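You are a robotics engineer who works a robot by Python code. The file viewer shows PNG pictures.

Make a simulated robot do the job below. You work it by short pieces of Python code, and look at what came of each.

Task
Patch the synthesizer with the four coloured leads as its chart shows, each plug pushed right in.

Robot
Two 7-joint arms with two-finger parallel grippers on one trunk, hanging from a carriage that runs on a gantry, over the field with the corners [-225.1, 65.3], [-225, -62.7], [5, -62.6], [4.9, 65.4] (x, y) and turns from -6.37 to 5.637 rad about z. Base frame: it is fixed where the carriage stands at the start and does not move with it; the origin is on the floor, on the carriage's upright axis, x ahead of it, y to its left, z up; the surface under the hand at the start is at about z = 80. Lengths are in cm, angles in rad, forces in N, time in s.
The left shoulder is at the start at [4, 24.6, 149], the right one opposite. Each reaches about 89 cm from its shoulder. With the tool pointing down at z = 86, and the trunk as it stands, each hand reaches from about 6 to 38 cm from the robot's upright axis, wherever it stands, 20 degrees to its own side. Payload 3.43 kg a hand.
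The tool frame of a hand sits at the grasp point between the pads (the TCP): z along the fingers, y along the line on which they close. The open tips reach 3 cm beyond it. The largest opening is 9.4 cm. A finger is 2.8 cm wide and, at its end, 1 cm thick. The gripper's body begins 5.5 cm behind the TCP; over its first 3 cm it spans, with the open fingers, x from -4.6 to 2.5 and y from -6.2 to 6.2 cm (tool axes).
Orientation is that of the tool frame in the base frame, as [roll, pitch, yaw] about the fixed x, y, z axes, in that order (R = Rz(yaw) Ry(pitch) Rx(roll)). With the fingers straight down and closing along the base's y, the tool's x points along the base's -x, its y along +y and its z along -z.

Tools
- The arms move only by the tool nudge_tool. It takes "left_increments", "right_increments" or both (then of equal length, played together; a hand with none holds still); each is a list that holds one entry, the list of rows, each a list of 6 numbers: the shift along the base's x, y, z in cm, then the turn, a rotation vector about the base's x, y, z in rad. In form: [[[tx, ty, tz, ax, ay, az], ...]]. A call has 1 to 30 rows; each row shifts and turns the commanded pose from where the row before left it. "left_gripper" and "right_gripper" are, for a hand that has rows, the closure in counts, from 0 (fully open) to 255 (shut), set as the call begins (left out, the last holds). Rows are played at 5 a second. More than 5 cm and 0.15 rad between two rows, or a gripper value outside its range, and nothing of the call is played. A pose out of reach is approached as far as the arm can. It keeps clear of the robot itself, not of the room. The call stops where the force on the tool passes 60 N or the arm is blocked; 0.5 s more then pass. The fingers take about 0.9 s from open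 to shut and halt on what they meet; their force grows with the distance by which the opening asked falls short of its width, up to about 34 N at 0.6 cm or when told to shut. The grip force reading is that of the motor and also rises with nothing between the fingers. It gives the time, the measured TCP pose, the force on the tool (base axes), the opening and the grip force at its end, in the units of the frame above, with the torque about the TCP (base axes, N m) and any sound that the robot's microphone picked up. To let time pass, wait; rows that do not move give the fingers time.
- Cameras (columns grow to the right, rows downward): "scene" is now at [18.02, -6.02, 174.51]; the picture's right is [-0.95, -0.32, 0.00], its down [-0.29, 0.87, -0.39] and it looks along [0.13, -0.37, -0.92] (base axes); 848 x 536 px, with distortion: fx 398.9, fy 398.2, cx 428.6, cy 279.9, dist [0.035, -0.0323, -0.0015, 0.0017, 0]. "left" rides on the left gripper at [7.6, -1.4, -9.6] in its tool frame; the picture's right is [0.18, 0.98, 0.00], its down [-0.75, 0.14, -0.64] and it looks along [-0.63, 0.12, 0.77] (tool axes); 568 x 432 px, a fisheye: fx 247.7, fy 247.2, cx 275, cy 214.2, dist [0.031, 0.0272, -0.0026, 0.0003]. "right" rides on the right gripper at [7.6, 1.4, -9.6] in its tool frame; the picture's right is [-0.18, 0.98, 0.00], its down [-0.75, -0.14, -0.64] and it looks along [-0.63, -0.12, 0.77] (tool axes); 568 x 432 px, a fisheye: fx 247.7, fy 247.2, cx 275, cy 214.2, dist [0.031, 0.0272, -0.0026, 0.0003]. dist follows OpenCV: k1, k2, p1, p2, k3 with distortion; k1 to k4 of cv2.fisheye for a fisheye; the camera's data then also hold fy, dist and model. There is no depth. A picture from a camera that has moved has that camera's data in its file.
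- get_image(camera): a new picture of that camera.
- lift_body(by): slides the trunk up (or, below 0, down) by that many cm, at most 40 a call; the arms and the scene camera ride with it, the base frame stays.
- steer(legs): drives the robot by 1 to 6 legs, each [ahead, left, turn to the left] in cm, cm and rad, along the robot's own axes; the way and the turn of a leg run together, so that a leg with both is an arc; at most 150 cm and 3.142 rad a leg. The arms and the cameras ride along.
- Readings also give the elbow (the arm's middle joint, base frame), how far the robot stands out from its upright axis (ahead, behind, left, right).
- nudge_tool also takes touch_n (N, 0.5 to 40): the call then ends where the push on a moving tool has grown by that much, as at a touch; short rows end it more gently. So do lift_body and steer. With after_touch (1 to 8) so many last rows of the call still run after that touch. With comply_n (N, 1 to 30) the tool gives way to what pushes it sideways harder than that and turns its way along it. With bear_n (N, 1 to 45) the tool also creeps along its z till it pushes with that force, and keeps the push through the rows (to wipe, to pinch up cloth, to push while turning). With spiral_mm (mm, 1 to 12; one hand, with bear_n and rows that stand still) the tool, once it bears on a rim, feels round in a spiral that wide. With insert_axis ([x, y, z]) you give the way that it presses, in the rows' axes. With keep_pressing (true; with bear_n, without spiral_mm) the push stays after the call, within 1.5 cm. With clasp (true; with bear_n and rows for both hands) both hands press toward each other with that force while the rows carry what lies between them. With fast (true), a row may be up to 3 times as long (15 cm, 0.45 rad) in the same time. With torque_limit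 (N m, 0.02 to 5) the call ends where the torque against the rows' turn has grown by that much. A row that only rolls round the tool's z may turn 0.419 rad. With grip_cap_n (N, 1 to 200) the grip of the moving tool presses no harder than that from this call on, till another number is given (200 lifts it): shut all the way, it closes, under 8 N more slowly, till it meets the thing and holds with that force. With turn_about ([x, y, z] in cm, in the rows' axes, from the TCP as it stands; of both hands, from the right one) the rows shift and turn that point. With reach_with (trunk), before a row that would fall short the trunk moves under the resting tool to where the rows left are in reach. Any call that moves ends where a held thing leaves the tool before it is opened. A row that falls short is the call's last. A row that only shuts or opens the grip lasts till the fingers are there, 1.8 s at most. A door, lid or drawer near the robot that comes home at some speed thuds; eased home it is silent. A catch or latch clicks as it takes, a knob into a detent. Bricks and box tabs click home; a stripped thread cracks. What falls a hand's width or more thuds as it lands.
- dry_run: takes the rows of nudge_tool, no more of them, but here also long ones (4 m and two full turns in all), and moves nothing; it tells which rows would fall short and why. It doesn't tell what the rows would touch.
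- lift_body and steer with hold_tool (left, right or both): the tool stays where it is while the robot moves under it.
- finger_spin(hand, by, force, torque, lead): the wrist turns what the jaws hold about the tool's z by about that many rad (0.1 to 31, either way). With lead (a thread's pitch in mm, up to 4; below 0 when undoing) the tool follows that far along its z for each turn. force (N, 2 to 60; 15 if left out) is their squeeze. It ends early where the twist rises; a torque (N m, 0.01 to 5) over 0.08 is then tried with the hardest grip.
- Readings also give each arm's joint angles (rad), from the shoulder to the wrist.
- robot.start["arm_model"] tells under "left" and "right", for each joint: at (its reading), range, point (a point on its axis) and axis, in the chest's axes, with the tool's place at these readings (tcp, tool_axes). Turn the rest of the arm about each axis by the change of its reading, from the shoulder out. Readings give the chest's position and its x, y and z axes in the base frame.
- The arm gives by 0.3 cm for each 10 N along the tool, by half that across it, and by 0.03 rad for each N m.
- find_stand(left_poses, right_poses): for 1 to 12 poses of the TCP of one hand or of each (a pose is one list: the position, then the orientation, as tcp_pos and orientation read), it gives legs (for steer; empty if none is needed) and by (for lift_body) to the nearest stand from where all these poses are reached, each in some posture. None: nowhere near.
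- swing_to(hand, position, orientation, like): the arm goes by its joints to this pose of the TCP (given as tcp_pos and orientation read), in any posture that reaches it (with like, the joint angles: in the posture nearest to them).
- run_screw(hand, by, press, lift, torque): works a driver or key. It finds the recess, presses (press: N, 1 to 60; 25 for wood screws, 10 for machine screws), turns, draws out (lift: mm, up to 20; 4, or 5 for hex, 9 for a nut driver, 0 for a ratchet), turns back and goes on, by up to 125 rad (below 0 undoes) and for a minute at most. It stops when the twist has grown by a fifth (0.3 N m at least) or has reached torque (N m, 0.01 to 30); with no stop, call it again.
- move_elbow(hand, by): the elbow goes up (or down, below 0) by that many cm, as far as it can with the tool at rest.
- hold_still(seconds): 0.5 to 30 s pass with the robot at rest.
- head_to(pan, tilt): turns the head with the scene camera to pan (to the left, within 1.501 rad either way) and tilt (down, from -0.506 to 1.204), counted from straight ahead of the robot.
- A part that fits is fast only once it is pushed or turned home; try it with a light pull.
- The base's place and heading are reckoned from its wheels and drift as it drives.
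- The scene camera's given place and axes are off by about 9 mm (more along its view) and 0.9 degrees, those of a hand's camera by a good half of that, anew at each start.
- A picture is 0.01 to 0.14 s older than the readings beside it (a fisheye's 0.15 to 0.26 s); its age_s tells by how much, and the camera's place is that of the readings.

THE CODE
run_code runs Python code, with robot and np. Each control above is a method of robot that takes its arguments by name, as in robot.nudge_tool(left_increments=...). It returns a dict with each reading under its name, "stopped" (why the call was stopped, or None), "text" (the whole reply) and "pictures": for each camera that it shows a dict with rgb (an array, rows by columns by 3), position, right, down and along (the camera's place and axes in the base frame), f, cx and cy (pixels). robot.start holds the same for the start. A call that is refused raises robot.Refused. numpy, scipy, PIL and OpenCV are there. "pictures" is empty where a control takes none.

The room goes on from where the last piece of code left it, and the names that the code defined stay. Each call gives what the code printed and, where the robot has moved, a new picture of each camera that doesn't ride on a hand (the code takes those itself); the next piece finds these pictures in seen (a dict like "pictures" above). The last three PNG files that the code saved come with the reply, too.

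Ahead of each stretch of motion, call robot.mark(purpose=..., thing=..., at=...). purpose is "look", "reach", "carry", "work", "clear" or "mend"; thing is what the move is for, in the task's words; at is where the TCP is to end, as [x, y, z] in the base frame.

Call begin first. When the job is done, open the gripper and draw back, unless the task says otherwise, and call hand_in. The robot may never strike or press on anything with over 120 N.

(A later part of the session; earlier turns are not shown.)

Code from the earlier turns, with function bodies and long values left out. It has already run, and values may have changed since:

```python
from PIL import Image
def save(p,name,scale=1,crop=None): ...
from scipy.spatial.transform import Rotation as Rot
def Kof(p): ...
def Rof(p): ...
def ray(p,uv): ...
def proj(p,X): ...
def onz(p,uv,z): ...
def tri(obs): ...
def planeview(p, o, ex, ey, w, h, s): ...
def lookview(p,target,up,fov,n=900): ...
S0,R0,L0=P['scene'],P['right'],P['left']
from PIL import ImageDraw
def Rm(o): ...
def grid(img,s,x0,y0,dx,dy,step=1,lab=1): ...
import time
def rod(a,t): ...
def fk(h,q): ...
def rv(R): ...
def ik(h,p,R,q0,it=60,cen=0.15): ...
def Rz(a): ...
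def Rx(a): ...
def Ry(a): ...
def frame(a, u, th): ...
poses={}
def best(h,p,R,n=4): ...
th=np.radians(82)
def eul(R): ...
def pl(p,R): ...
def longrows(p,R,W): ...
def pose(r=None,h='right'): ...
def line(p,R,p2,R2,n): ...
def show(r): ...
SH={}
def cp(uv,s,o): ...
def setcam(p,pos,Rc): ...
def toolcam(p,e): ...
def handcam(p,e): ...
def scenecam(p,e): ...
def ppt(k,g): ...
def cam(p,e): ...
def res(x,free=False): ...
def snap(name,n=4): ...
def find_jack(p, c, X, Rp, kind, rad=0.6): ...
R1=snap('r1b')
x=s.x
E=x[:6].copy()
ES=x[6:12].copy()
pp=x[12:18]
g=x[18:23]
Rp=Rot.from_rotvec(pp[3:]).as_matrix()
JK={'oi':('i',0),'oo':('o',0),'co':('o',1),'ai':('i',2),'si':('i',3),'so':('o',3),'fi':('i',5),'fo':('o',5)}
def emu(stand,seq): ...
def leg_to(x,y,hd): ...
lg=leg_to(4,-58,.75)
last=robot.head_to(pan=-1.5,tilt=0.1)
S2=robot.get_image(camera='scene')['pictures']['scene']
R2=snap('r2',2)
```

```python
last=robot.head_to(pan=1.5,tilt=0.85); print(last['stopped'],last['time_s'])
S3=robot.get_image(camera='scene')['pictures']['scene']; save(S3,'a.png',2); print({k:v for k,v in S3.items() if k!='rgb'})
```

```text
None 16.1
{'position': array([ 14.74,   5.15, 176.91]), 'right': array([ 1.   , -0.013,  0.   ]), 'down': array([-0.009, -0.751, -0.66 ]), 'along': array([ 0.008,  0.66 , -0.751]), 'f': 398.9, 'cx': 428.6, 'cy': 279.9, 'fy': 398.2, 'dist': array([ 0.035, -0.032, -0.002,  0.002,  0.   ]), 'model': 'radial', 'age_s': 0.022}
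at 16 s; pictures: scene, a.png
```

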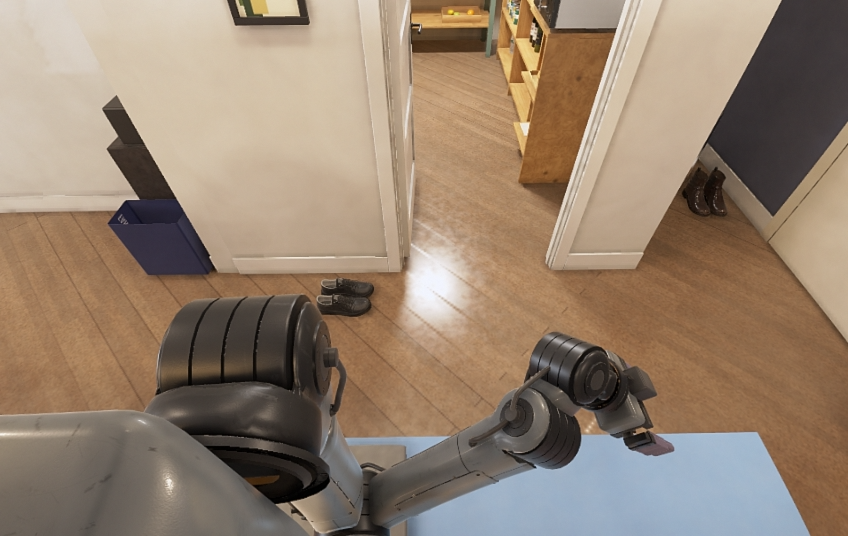

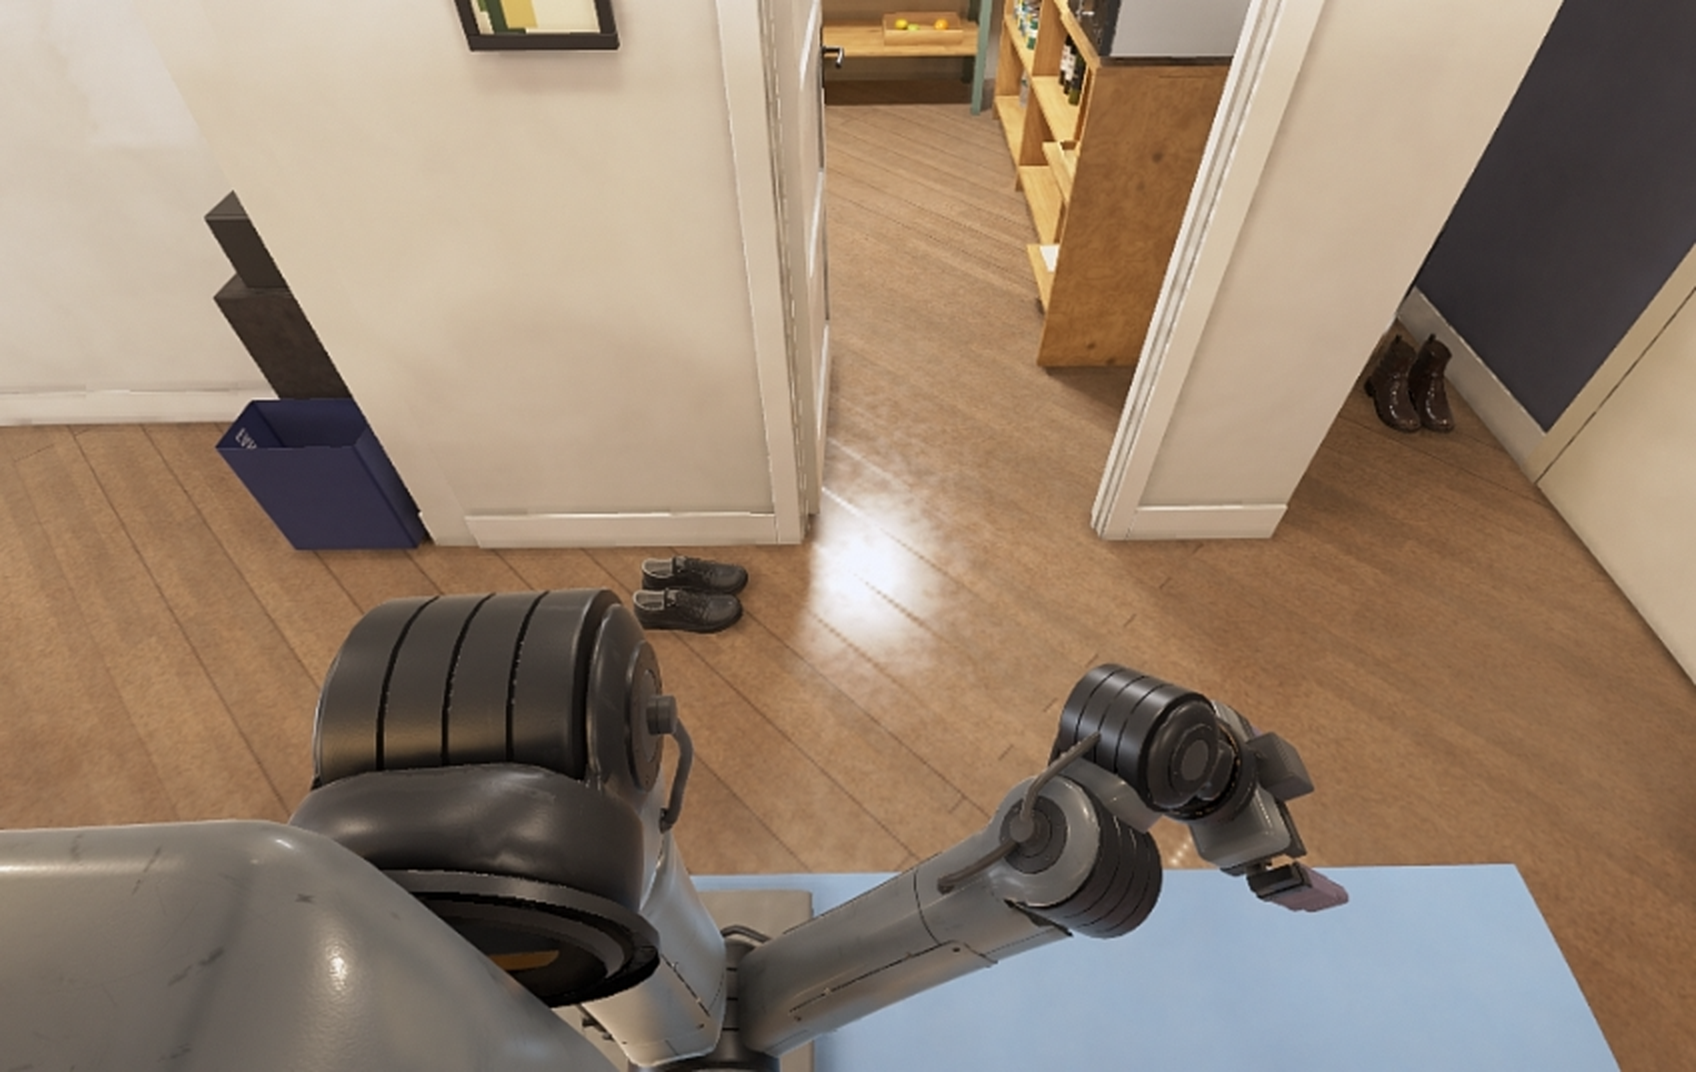

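```python
ims=[robot.get_image(camera='scene')['pictures']['scene']['rgb'].astype(float) for i in range(4)]
S3=dict(S3);S3['rgb']=np.clip(255*(np.mean(ims,0)/255)**.7,0,255).astype(np.uint8)
save(S3,'a.png',8,(250,420,430,536))
print(onz(S3,[(405,446),(407,535),(350,446),(758,432),(350,438)],80))
for z in (85,95,105,110): print(z,onz(S3,[(295,510),(305,525),(285,505)],z))
Image.fromarray(lookview(cam(R1,E),[-10,-10,85],[0,0,1],1.0,800)).save('b.png')
save(S0,'c.png',6,(470,340,640,536))
```

```text
[[ 9.557 38.138 80.   ]
 [10.426 20.293 80.   ]
 [-3.424 38.308 80.   ]
 [94.253 40.474 80.   ]
 [-3.645 40.17  80.   ]]
85 [[-12.141  24.101  85.   ]
 [ -9.613  21.437  85.   ]
 [-14.37   25.031  85.   ]]
95 [[ -9.216  22.039  95.   ]
 [ -6.963  19.665  95.   ]
 [-11.202  22.868  95.   ]]
105 [[ -6.291  19.977 105.   ]
 [ -4.314  17.893 105.   ]
 [ -8.035  20.705 105.   ]]
110 [[ -4.829  18.946 110.   ]
 [ -2.989  17.007 110.   ]
 [ -6.452  19.623 110.   ]]
at 16 s; pictures: a.png, b.png, c.png
```

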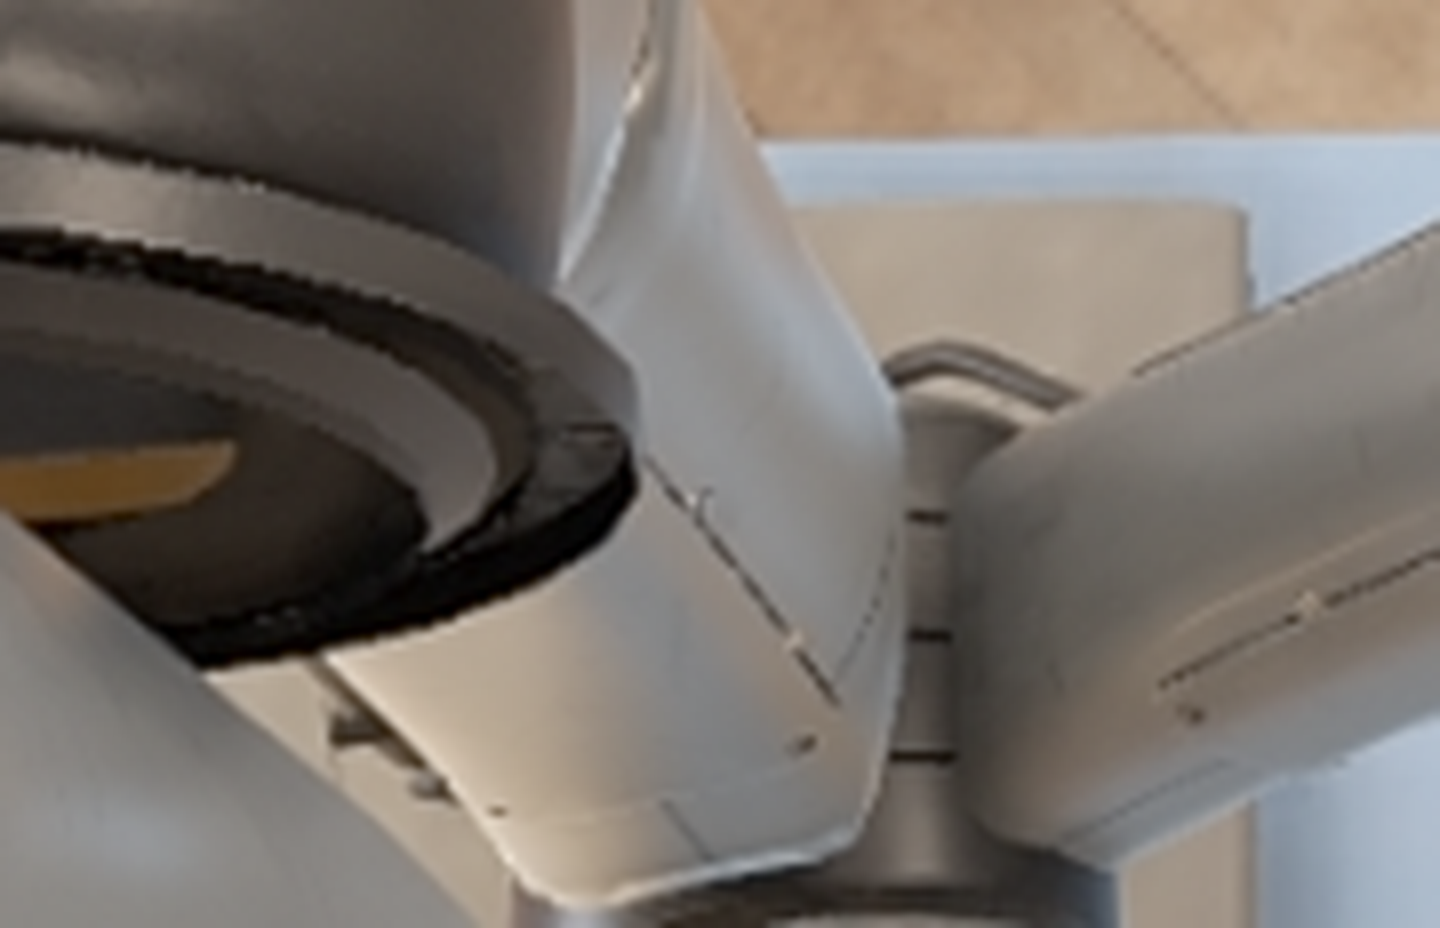

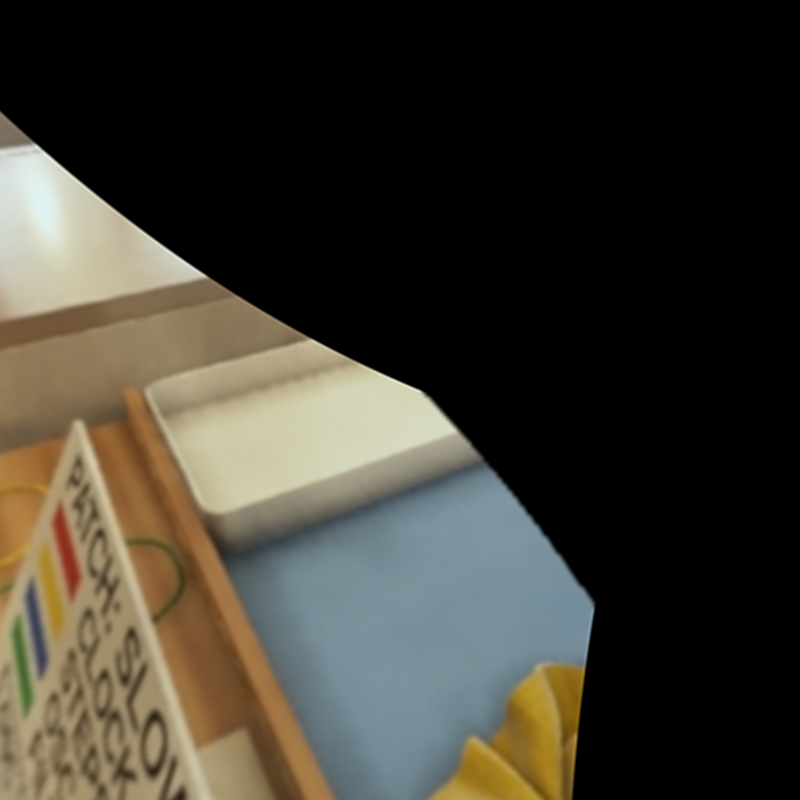

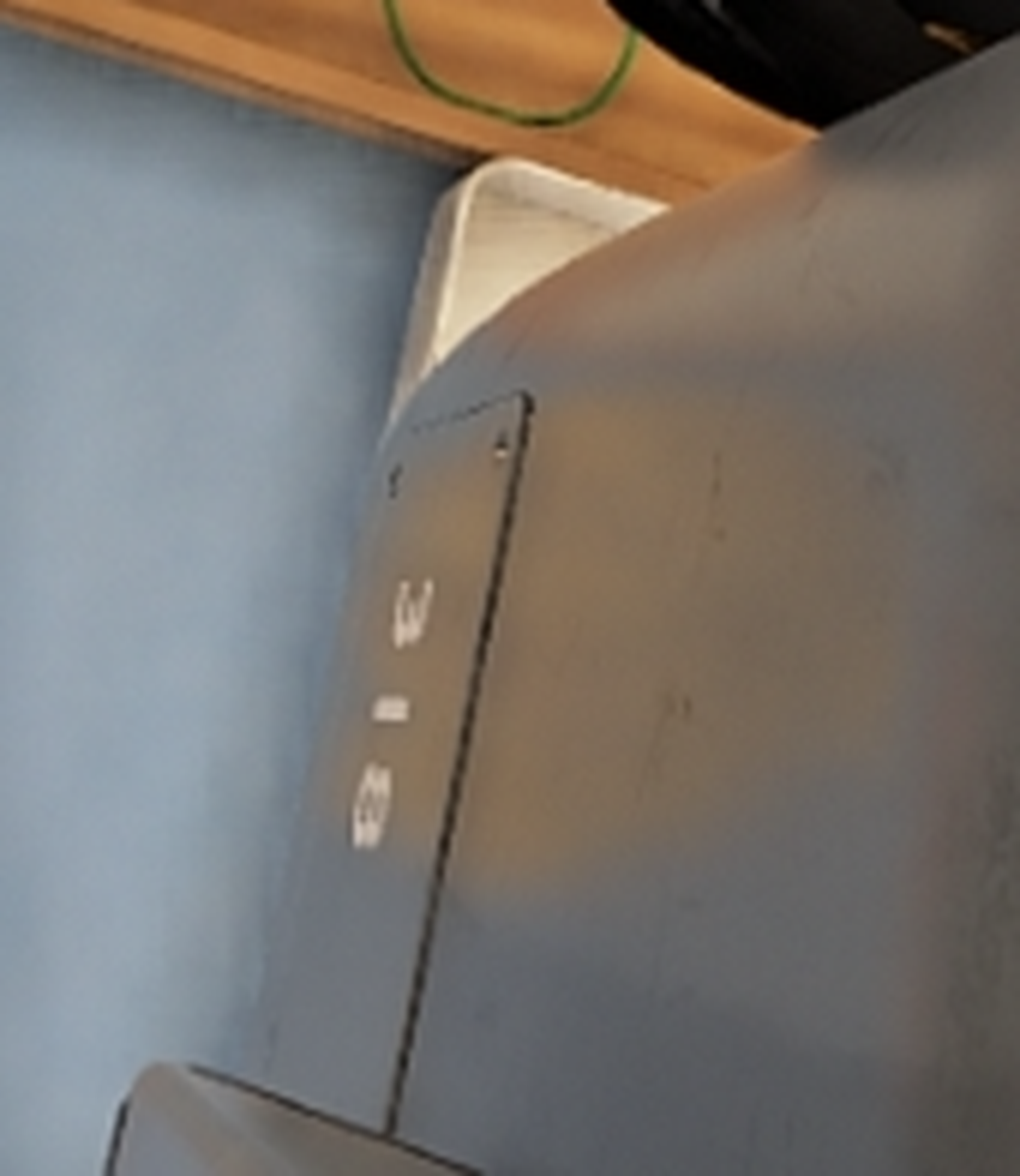

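```python
def stand_of(r):
    if r.get('legs') is None: return None
    bx,by,bh=last['robot x, y, heading']; out=[]
    for a,l,t in r['legs']:
        k=1 if abs(t)<1e-6 else np.sin(t/2)/(t/2)
        v=Rz(bh+t/2)@np.array([a,l,0])*k; bx+=v[0];by+=v[1];bh+=t; out.append(np.round([bx,by,bh],2).tolist())
    return out,r.get('by')
def fz(zt):
    zt=np.array(zt,float);zt/=np.linalg.norm(zt); xt=np.array([0,0,1.]); xt-=zt*(zt@xt); xt/=np.linalg.norm(xt); return np.array([xt,np.cross(zt,xt),zt]).T
r=robot.find_stand(right_poses=[pl(*poses[k]) for k in ['r1','b2','oo','fo']]); print(r['text'],stand_of(r))
for x_,y_ in [(0,-30),(0,-55),(-20,-55),(-40,-55),(-20,-25),(-20,0),(-60,0),(-20,40),(-150,0)]:
    r=robot.find_stand(left_poses=[pl(np.array([x_+30,y_+100,140.]),fz([.3,1,0])),pl(np.array([x_-20,y_+70,110.]),fz([-.3,1,-.7]))],right_poses=[pl(np.array([x_+30,y_-100,140.]),fz([.3,-1,0])),pl(np.array([x_-20,y_-70,110.]),fz([-.3,-1,-.7]))])
    print(x_,y_,stand_of(r),r['text'][:150].replace('\n',' '))
```

```text
legs: [[4.25, -35.6, 0.0], [0.0, 0.0, 0.524]]
by: -20.0 ([[4.9, -39.72, 0.06], [4.9, -39.72, 0.58]], -20.0)
code22:13: UserWarning: Gimbal lock detected. Setting third angle to zero since it is not possible to uniquely determine all angles.
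  r=robot.find_stand(left_poses=[pl(np.array([x_+30,y_+100,140.]),fz([.3,1,0])),pl(np.array([x_-20,y_+70,110.]),fz([-.3,1,-.7]))],right_poses=[pl(np.array([x_+30,y_-100,140.]),fz([.3,-1,0])),pl(np.array([x_-20,y_-70,110.]),fz([-.3,-1,-.7]))])
0 -30 ([[4.92, -27.94, 0.06]], -10.0) legs: [[4.93, -23.84, 0.0]] by: -10.0
0 -55 ([[4.88, -52.55, 0.06]], -10.0) legs: [[3.52, -48.41, 0.0]] by: -10.0
-20 -55 ([[1.6, -56.83, 0.06]], -10.0) legs: [[0.0, -52.5, 0.0]] by: -10.0
-40 -55 ([[-20.87, -58.09, 0.06]], -10.0) legs: [[-22.5, -52.5, 0.0]] by: -10.0
-20 -25 ([[4.92, -25.59, 0.06]], -10.0) legs: [[5.06, -21.5, 0.0]] by: -10.0
-20 0 ([], -10.0) legs: [] by: -10.0
-60 0 ([[-54.18, 0.14, 0.06]], -10.0) legs: [[-52.5, 7.5, 0.0]] by: -10.0
-20 40 ([[-3.86, 40.52, 0.06]], -10.0) legs: [[0.0, 45.0, 0.0]] by: -10.0
-150 0 ([[-121.99, 3.85, 0.06]], -20.0) legs: [[-120.0, 15.0, 0.0]] by: -20.0
at 16 s; pictures: scene
```

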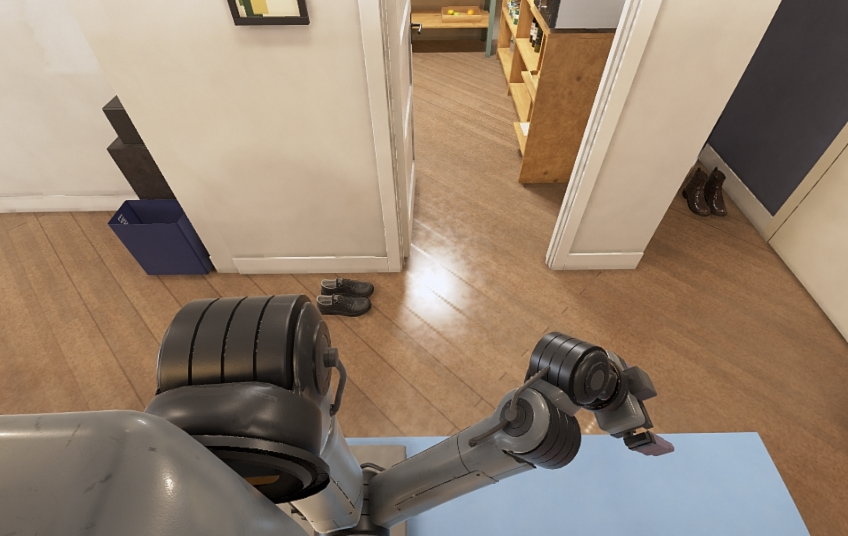

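```python
last=robot.head_to(pan=-1.5,tilt=-0.5); print(last['stopped'],last['time_s'])
S4=robot.get_image(camera='scene')['pictures']['scene']; print({k:v for k,v in S4.items() if k!='rgb'})
L2=robot.get_image(camera='left')['pictures']['left']; save(L2,'b.png',1.5)
```

```text
None 19.1
{'position': array([ 15.65, -11.28, 190.08]), 'right': array([-0.992, -0.13 ,  0.   ]), 'down': array([ 0.062, -0.474, -0.878]), 'along': array([ 0.114, -0.871,  0.478]), 'f': 398.9, 'cx': 428.6, 'cy': 279.9, 'fy': 398.2, 'dist': array([ 0.035, -0.032, -0.002,  0.002,  0.   ]), 'model': 'radial', 'age_s': 0.028}
at 19 s; pictures: scene, b.png
```

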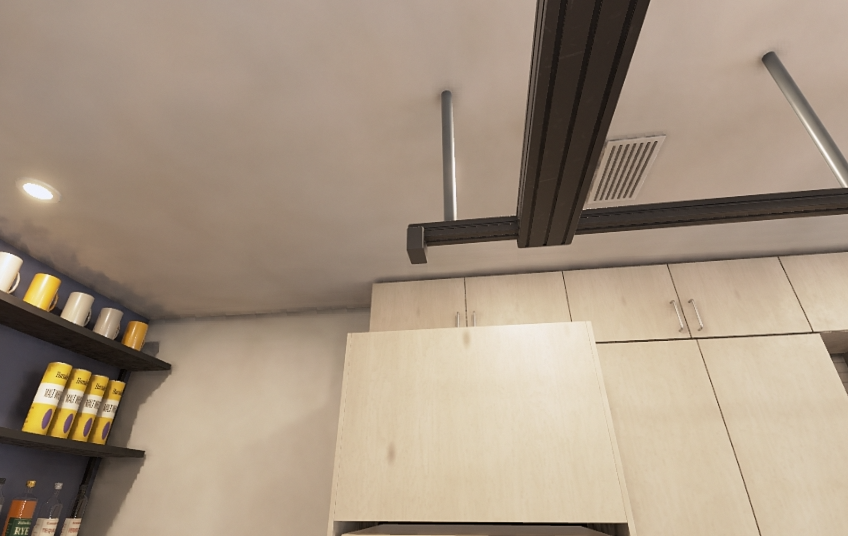

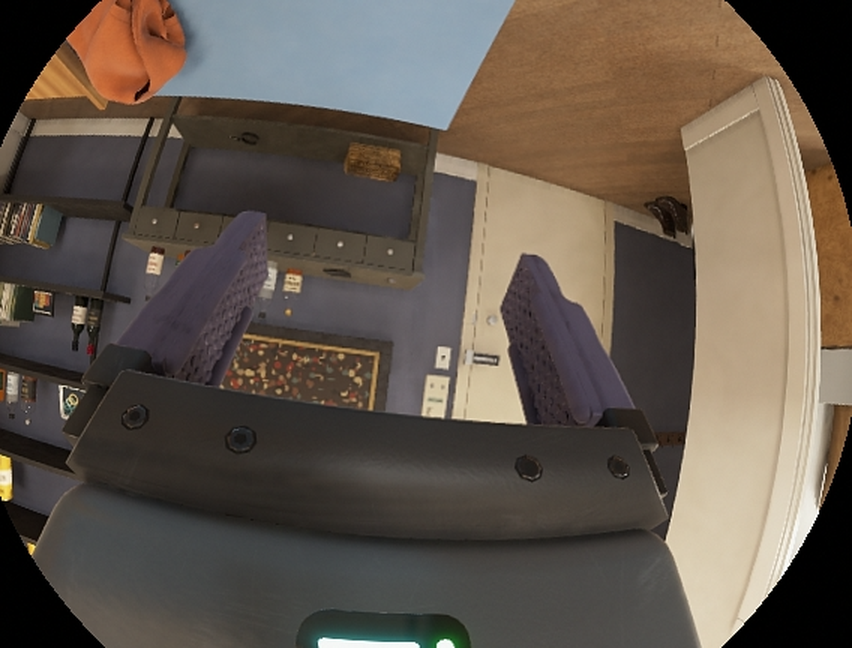

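```python
robot.mark(purpose='reach',thing='red lead',at=[63,-58,86])
last=robot.head_to(pan=-1.3,tilt=1.2)
def legs_via(pts):
    bx,by,bh=last['robot x, y, heading']; out=[]
    for x_,y_,hd in pts:
        t=hd-bh; k=1 if abs(t)<1e-6 else (t/2)/np.sin(t/2)
        v=Rz(-bh-t/2)@np.array([x_-bx,y_-by,0])*k; out.append([float(v[0]),float(v[1]),float(t)]); bx,by,bh=x_,y_,hd
    return out
lg=legs_via([(3.5,-28,last['robot x, y, heading'][2]),(4,-58,.75)]); print(lg)
last=robot.steer(legs=lg); print(last['text'])
```

```text
[[3.512063218399447, -23.823918904117473, 0.0], [-11.535556505511673, -28.35843308212749, 0.694]]
time_s: 23.6
left_tcp_pos: [45.05, 26.91, 121.89]
left_orientation: [3.138, 0.788, -3.089]
left_wrist_force: [-0.3, -0.4, -0.1]
left_wrist_torque: [-0.01, 0.02, 0.01]
left_opening: 9.41
left_grasp_force: 0.0
left_joint angles: [-0.002, -0.134, 0.07, 2.311, 0.621, -1.497, -0.768]
left_elbow: [4.7, 15.36, 115.36]
right_tcp_pos: [37.93, -48.14, 115.1]
right_orientation: [-3.141, 0.001, 1.264]
right_wrist_force: [0.6, 0.1, 0.1]
right_wrist_torque: [0.02, -0.01, -0.01]
right_opening: 9.41
right_grasp_force: 0.1
right_joint angles: [-0.649, 2.302, -0.105, 2.054, -0.565, 0.164, -1.984]
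right_elbow: [21.9, -54.17, 165.05]
trunk travel left (down, up): [-64.3, 13.8]
robot x, y, heading: [-1.04, -5.53, 0.059]
stands out: [51.0, 9.4, 35.8, 58.0]
chest position: [-1.04, -5.25, 149.04]
chest axes: [[0.9983, 0.0575, 0.0], [-0.0575, 0.9983, 0.0], [0.0, 0.0, 1.0]]
head pan, tilt: [-1.302, 1.201]
stops so far: 2
stopped in leg 1: the robot was blocked (the scanner: something stands in the base's way); the commanded pose is now the measured one
at 24 s; pictures: scene
```

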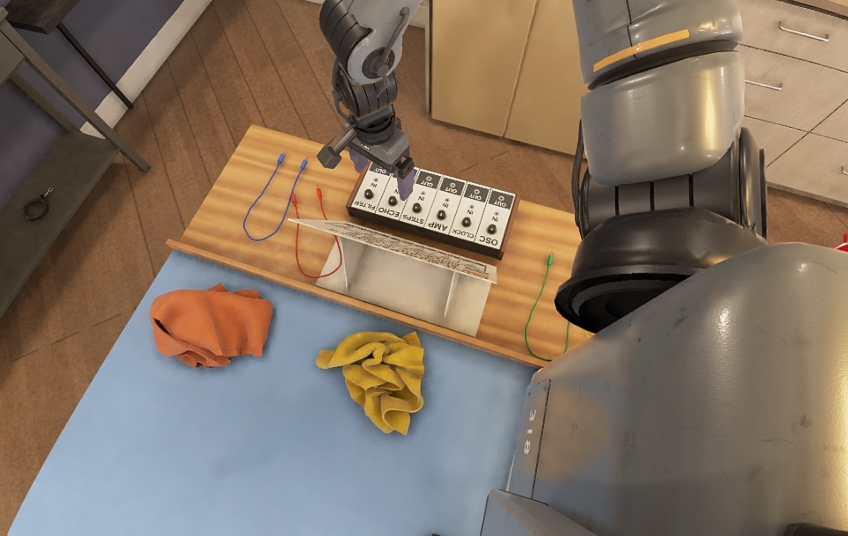

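```python
robot.mark(purpose='mend',thing='the way to the synthesizer',at=[62,-66,128])
last=robot.lift_body(by=13); print(last['stopped'],last['time_s'],last['chest position'])
lg=legs_via([(4,-58,.75)]); print(lg)
last=robot.steer(legs=lg); print(last['text'])
```

```text
None 25.8 [-1.03, -5.24, 162.07]
[[-16.33055104307253, -51.23639098301605, 0.6910000000000001]]
time_s: 27.4
left_tcp_pos: [44.96, 26.98, 134.9]
left_orientation: [3.138, 0.788, -3.089]
left_wrist_force: [0.4, -0.8, 0.4]
left_wrist_torque: [-0.01, -0.02, 0.02]
left_opening: 9.41
left_grasp_force: 0.0
left_joint angles: [-0.002, -0.136, 0.072, 2.311, 0.621, -1.496, -0.771]
left_elbow: [4.91, 15.24, 128.35]
right_tcp_pos: [38.01, -48.15, 128.13]
right_orientation: [-3.141, 0.001, 1.264]
right_wrist_force: [0.3, 0.3, 0.0]
right_wrist_torque: [-0.01, 0.03, -0.02]
right_opening: 9.41
right_grasp_force: 0.0
right_joint angles: [-0.651, 2.3, -0.103, 2.053, -0.565, 0.162, -1.986]
right_elbow: [21.69, -54.19, 178.07]
trunk travel left (down, up): [-77.3, 0.8]
robot x, y, heading: [-1.04, -5.53, 0.059]
stands out: [51.0, 9.4, 35.8, 58.1]
chest position: [-1.02, -5.25, 162.08]
chest axes: [[0.9983, 0.0575, 0.0], [-0.0575, 0.9983, 0.0], [0.0, 0.0, 1.0]]
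head pan, tilt: [-1.302, 1.201]
stops so far: 3
stopped in leg 1: the robot was blocked (the scanner: something stands in the base's way); the commanded pose is now the measured one
at 27 s; pictures: scene
```

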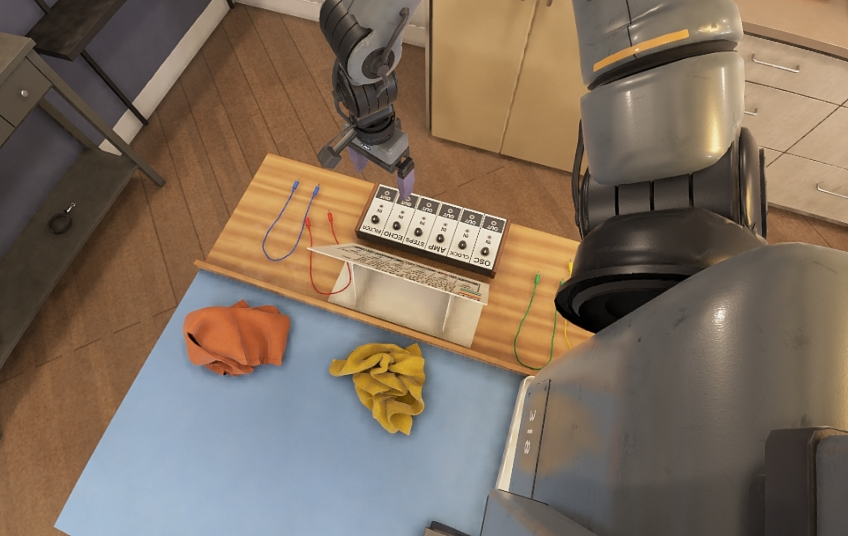

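```python
import warnings; warnings.filterwarnings('ignore')
ch=np.array(last['chest position']); Rc=np.array(last['chest axes']).T
def probe(a,l,reach=78):
    o=ch+Rc@np.array([a,l,0]); out={}
    for h,sg in (('left',1),('right',-1)):
        ps=[]
        for d in ([1,.1*sg,-.2],[.05,sg,-.2],[-.75,.1*sg,-.7]):
            d=np.array(d,float);d/=np.linalg.norm(d)
            ps.append(pl(o+Rc@(np.array([4,24.6*sg,0])+reach*d),Rc@fz(d)))
        out[h+'_poses']=ps
    r=robot.find_stand(**out); return r
t0=time.time()
for a,l in [(0,0),(0,22.5),(-22.5,22.5),(0,-7.5),(0,-15),(0,-22.5),(-7.5,-22.5),(-15,-22.5),(-15,-45)]:
    r=probe(a,l,82); print(a,l,r.get('legs'),r.get('by'),stand_of(r),round(time.time()-t0))
```

```text
0 0 [[6.14, 0.94, 0.0]] -20.0 ([[5.03, -4.23, 0.06]], -20.0) 0
0 22.5 [[7.17, 18.89, 0.0]] -20.0 ([[5.0, 13.75, 0.06]], -20.0) 1
-22.5 22.5 [[-15.0, 22.5, 0.0]] -20.0 ([[-17.34, 16.05, 0.06]], -20.0) 1
0 -7.5 [[5.76, -5.68, 0.0]] -20.0 ([[5.04, -10.86, 0.06]], -20.0) 2
0 -15 [[5.33, -13.16, 0.0]] -20.0 ([[5.06, -18.35, 0.06]], -20.0) 2
0 -22.5 [[5.03, -18.49, 0.0]] -20.0 ([[5.07, -23.69, 0.06]], -20.0) 3
-7.5 -22.5 [[4.9, -20.63, 0.0]] -30.0 ([[5.07, -25.84, 0.06]], -30.0) 3
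-15 -22.5 None None None 4
-15 -45 [[-7.5, -45.0, 0.0]] -20.0 ([[-5.87, -50.89, 0.06]], -20.0) 4
at 27 s; pictures: scene
```

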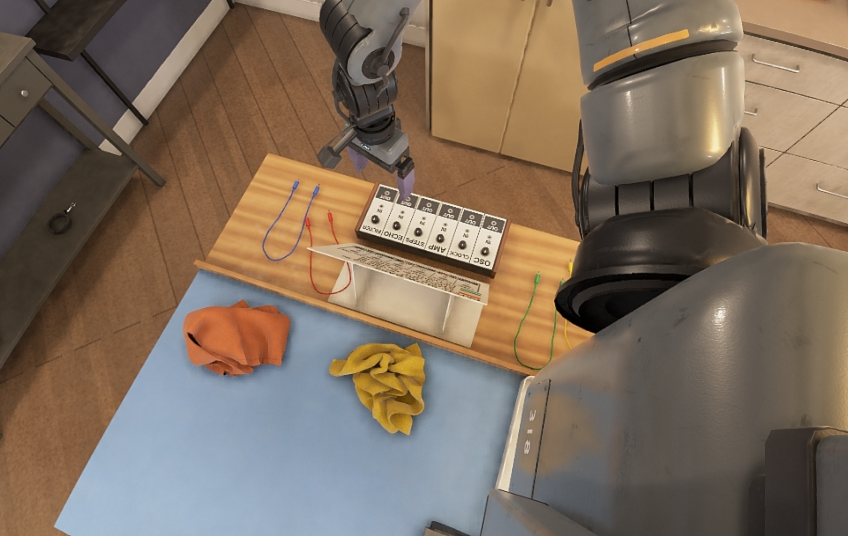

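```python
for l in np.arange(0,-61,-7.5):
    row=[]
    for a in np.arange(-45,1,7.5):
        r=probe(a,l,82); s_=stand_of(r)
        row.append('   None      ' if s_ is None else ('here         ' if not s_[0] else '%4.0f %4.0f %3.1f'%tuple(s_[0][-1])))
    print(l,' | '.join(row))
```

```text
0.0    None       |    None       |    None       |    None       | here          | here          |    5   -4 0.1
-7.5    None       |    None       |    None       |    None       |    None       |    5  -11 0.1 |    5  -11 0.1
-15.0    None       |    None       |    None       |    None       |    None       |    5  -18 0.1 |    5  -18 0.1
-22.5    None       |    None       |    None       |    None       |    None       |    5  -26 0.1 |    5  -24 0.1
-30.0    None       |    None       |    None       |    None       |    None       |    5  -33 0.1 |    5  -31 0.1
-37.5    None       |    None       |    None       |    None       |    1  -43 0.1 |    1  -43 0.1 |    5  -39 0.1
-45.0  -36  -53 0.1 |  -28  -52 0.1 |  -21  -52 0.1 |  -13  -51 0.1 |   -6  -51 0.1 |    2  -50 0.1 |    5  -46 0.1
-52.5  -35  -60 0.1 |  -28  -60 0.1 |  -20  -59 0.1 |  -13  -59 0.1 |   -5  -58 0.1 |    2  -58 0.1 |    5  -54 0.1
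-60.0    None       |  -32  -63 0.1 |  -24  -63 0.1 |  -17  -63 0.1 |   -5  -63 0.1 |    3  -63 0.1 |    5  -61 0.1
at 27 s; pictures: scene
```

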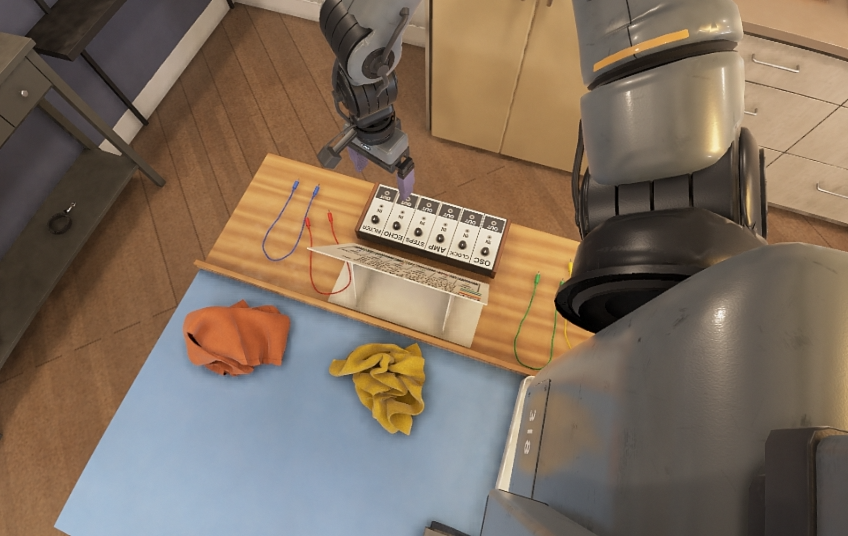

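```python
for l in (7.5,-22.5):
    row=[]
    for a in np.arange(-82.5,-29,7.5):
        r=probe(a,l,82); s_=stand_of(r)
        row.append('   None      ' if s_ is None else ('here         ' if not s_[0] else '%4.0f %4.0f %3.1f'%tuple(s_[0][-1])))
    print(l,' | '.join(row))
robot.mark(purpose='reach',thing='red lead',at=[63,-58,86])
h_=last['robot x, y, heading'][2]
lg=legs_via([(4.8,-5.5,h_),(4.8,-58,h_)]); print(lg)
last=robot.steer(legs=lg); print(last['text'])
```

```text
7.5  -76   -2 0.1 |  -69   -2 0.1 |  -61   -2 0.1 |  -54   -1 0.1 |  -54   -1 0.1 |    None       |    None       |    None      
-22.5  -75  -32 0.1 |  -67  -32 0.1 |  -60  -32 0.1 |  -60  -32 0.1 |    None       |    None       |    None       |    None      
[[5.83160740149945, -0.31441233241848826, 0.0], [-3.0957032465034584, -52.408650253651714, 0.0]]
time_s: 31.1
left_tcp_pos: [50.65, -25.93, 134.95]
left_orientation: [3.14, 0.789, -3.092]
left_wrist_force: [0.6, 0.4, 0.7]
left_wrist_torque: [0.0, -0.02, 0.04]
left_opening: 9.41
left_grasp_force: 0.0
left_joint angles: [-0.003, -0.136, 0.072, 2.311, 0.621, -1.496, -0.77]
left_elbow: [10.74, -37.72, 128.43]
right_tcp_pos: [43.47, -101.33, 128.17]
right_orientation: [3.14, 0.003, 1.261]
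right_wrist_force: [-0.6, 0.1, 0.2]
right_wrist_torque: [-0.02, 0.01, 0.03]
right_opening: 9.41
right_grasp_force: 0.1
right_joint angles: [-0.651, 2.3, -0.103, 2.053, -0.565, 0.164, -1.986]
right_elbow: [27.17, -107.1, 177.96]
trunk travel left (down, up): [-77.3, 0.8]
robot x, y, heading: [4.4, -58.13, 0.051]
stands out: [51.0, 9.4, 35.8, 58.1]
chest position: [4.56, -58.14, 161.97]
chest axes: [[0.9985, 0.0545, 0.0], [-0.0545, 0.9985, 0.0001], [0.0, -0.0001, 1.0]]
head pan, tilt: [-1.302, 1.201]
stops so far: 3
at 31 s; pictures: scene
```

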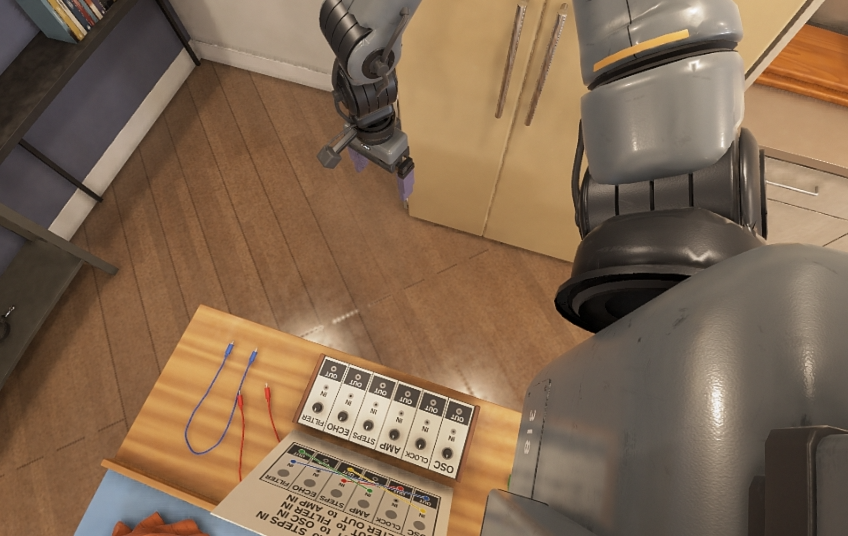

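```python
S5=seen['scene']; SH['s5']=dict(S5)
Image.fromarray(lookview(S5,[33,-47,92],[0,1,0],.75,1000)).save('a.png')
last=robot.steer(legs=[[0,0,0.75-last['robot x, y, heading'][2]]]); print(last['stopped'],last['time_s'],last['robot x, y, heading'])
if not last['stopped']:
    last=robot.lift_body(by=-20); print(last['text'])
```

```text
None 33.5 [4.82, -57.82, 0.761]
time_s: 36.5
left_tcp_pos: [19.01, -3.7, 115.0]
left_orientation: [3.141, 0.791, -2.386]
left_wrist_force: [0.0, 0.5, 0.1]
left_wrist_torque: [-0.04, 0.04, 0.02]
left_opening: 9.41
left_grasp_force: 0.0
left_joint angles: [-0.002, -0.133, 0.068, 2.311, 0.625, -1.497, -0.771]
left_elbow: [-4.21, -38.59, 108.58]
right_tcp_pos: [62.31, -65.69, 108.09]
right_orientation: [3.141, 0.001, 1.969]
right_wrist_force: [0.4, -0.3, -0.7]
right_wrist_torque: [-0.04, 0.01, -0.01]
right_opening: 9.41
right_grasp_force: 0.0
right_joint angles: [-0.649, 2.3, -0.103, 2.051, -0.567, 0.164, -1.988]
right_elbow: [53.6, -80.45, 157.72]
trunk travel left (down, up): [-57.3, 20.8]
robot x, y, heading: [4.82, -57.82, 0.761]
stands out: [51.1, 9.4, 35.7, 58.1]
chest position: [4.59, -58.33, 141.92]
chest axes: [[0.7239, 0.69, 0.0001], [-0.69, 0.7239, -0.0003], [-0.0002, 0.0001, 1.0]]
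head pan, tilt: [-1.302, 1.201]
stops so far: 3
at 36 s; pictures: scene, a.png
```

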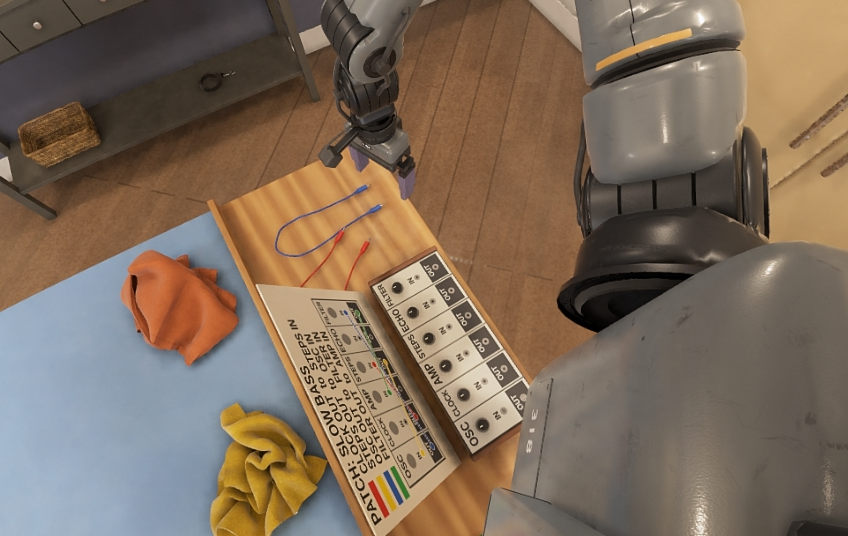

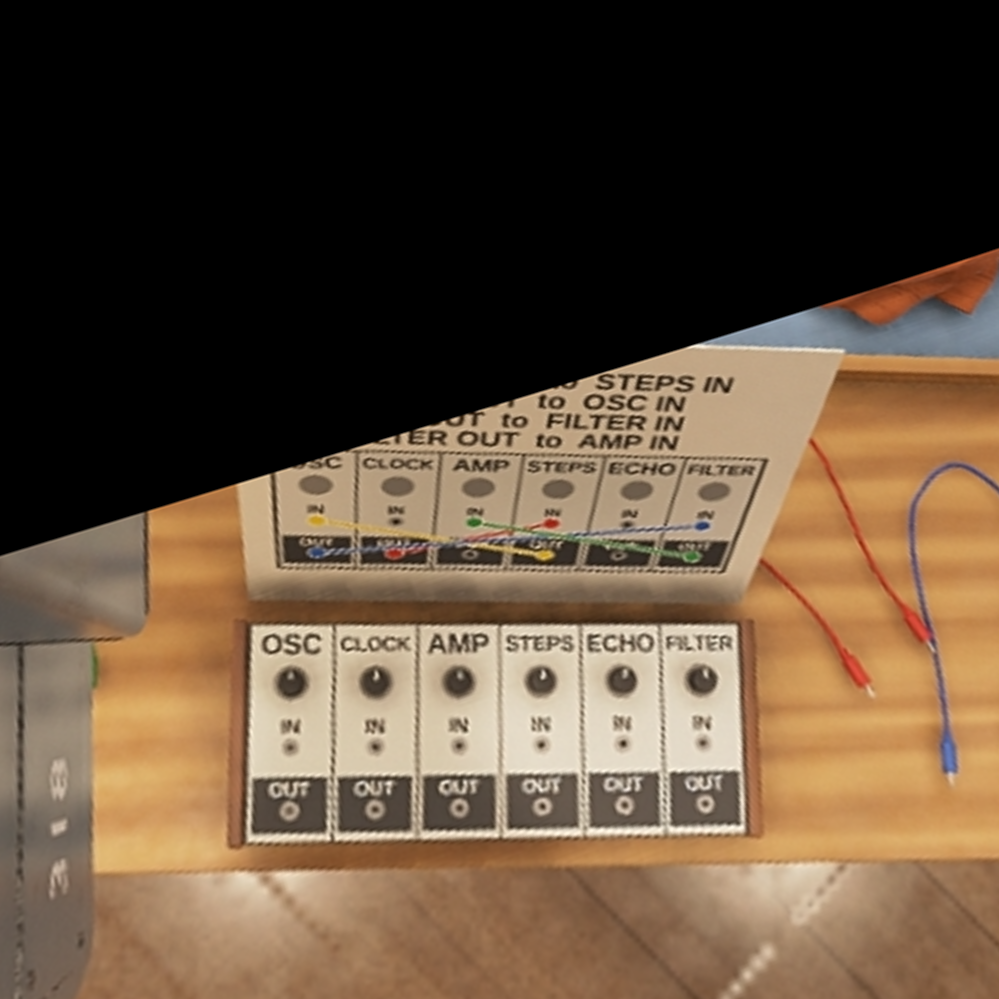

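```python
def snaps(name,n=3):
    rs=[robot.get_image(camera='scene')['pictures']['scene'] for i in range(n)]
    p=dict(rs[-1]); p['rgb']=np.mean([r['rgb'] for r in rs],0).round().astype(np.uint8); SH[name]=p; return p
S6=snaps('s6'); R3=snap('r3')
print((R3['position']-R3['T'])@R3['R'])
def overlay(p,c,X,name,scale=2,crop=None,col=(255,0,255)):
    im=Image.fromarray(p['rgb']); o=np.zeros(2)
    if crop: im=im.crop(crop); o=np.array(crop[:2])
    im=im.resize((int(im.width*scale),int(im.height*scale)),Image.LANCZOS); d=ImageDraw.Draw(im)
    if len(X):
        for u,v in (proj(c,X)+.5-o)*scale: d.ellipse([u-2,v-2,u+2,v+2],fill=col)
    if name: im.save(name)
    return im
ALLJ=[(t,i) for t in 'io' for i in range(6)]
JX=np.array([Rp@ppt(k,g)+pp[:3] for k in ALLJ])
overlay(S6,cam(S6,ES),JX,'a.png',4,(300,170,560,470)); overlay(R3,cam(R3,E),JX,'b.png',2.5)
```

```text
[ 7.659  1.247 -9.817]
at 36 s; pictures: a.png, b.png
```

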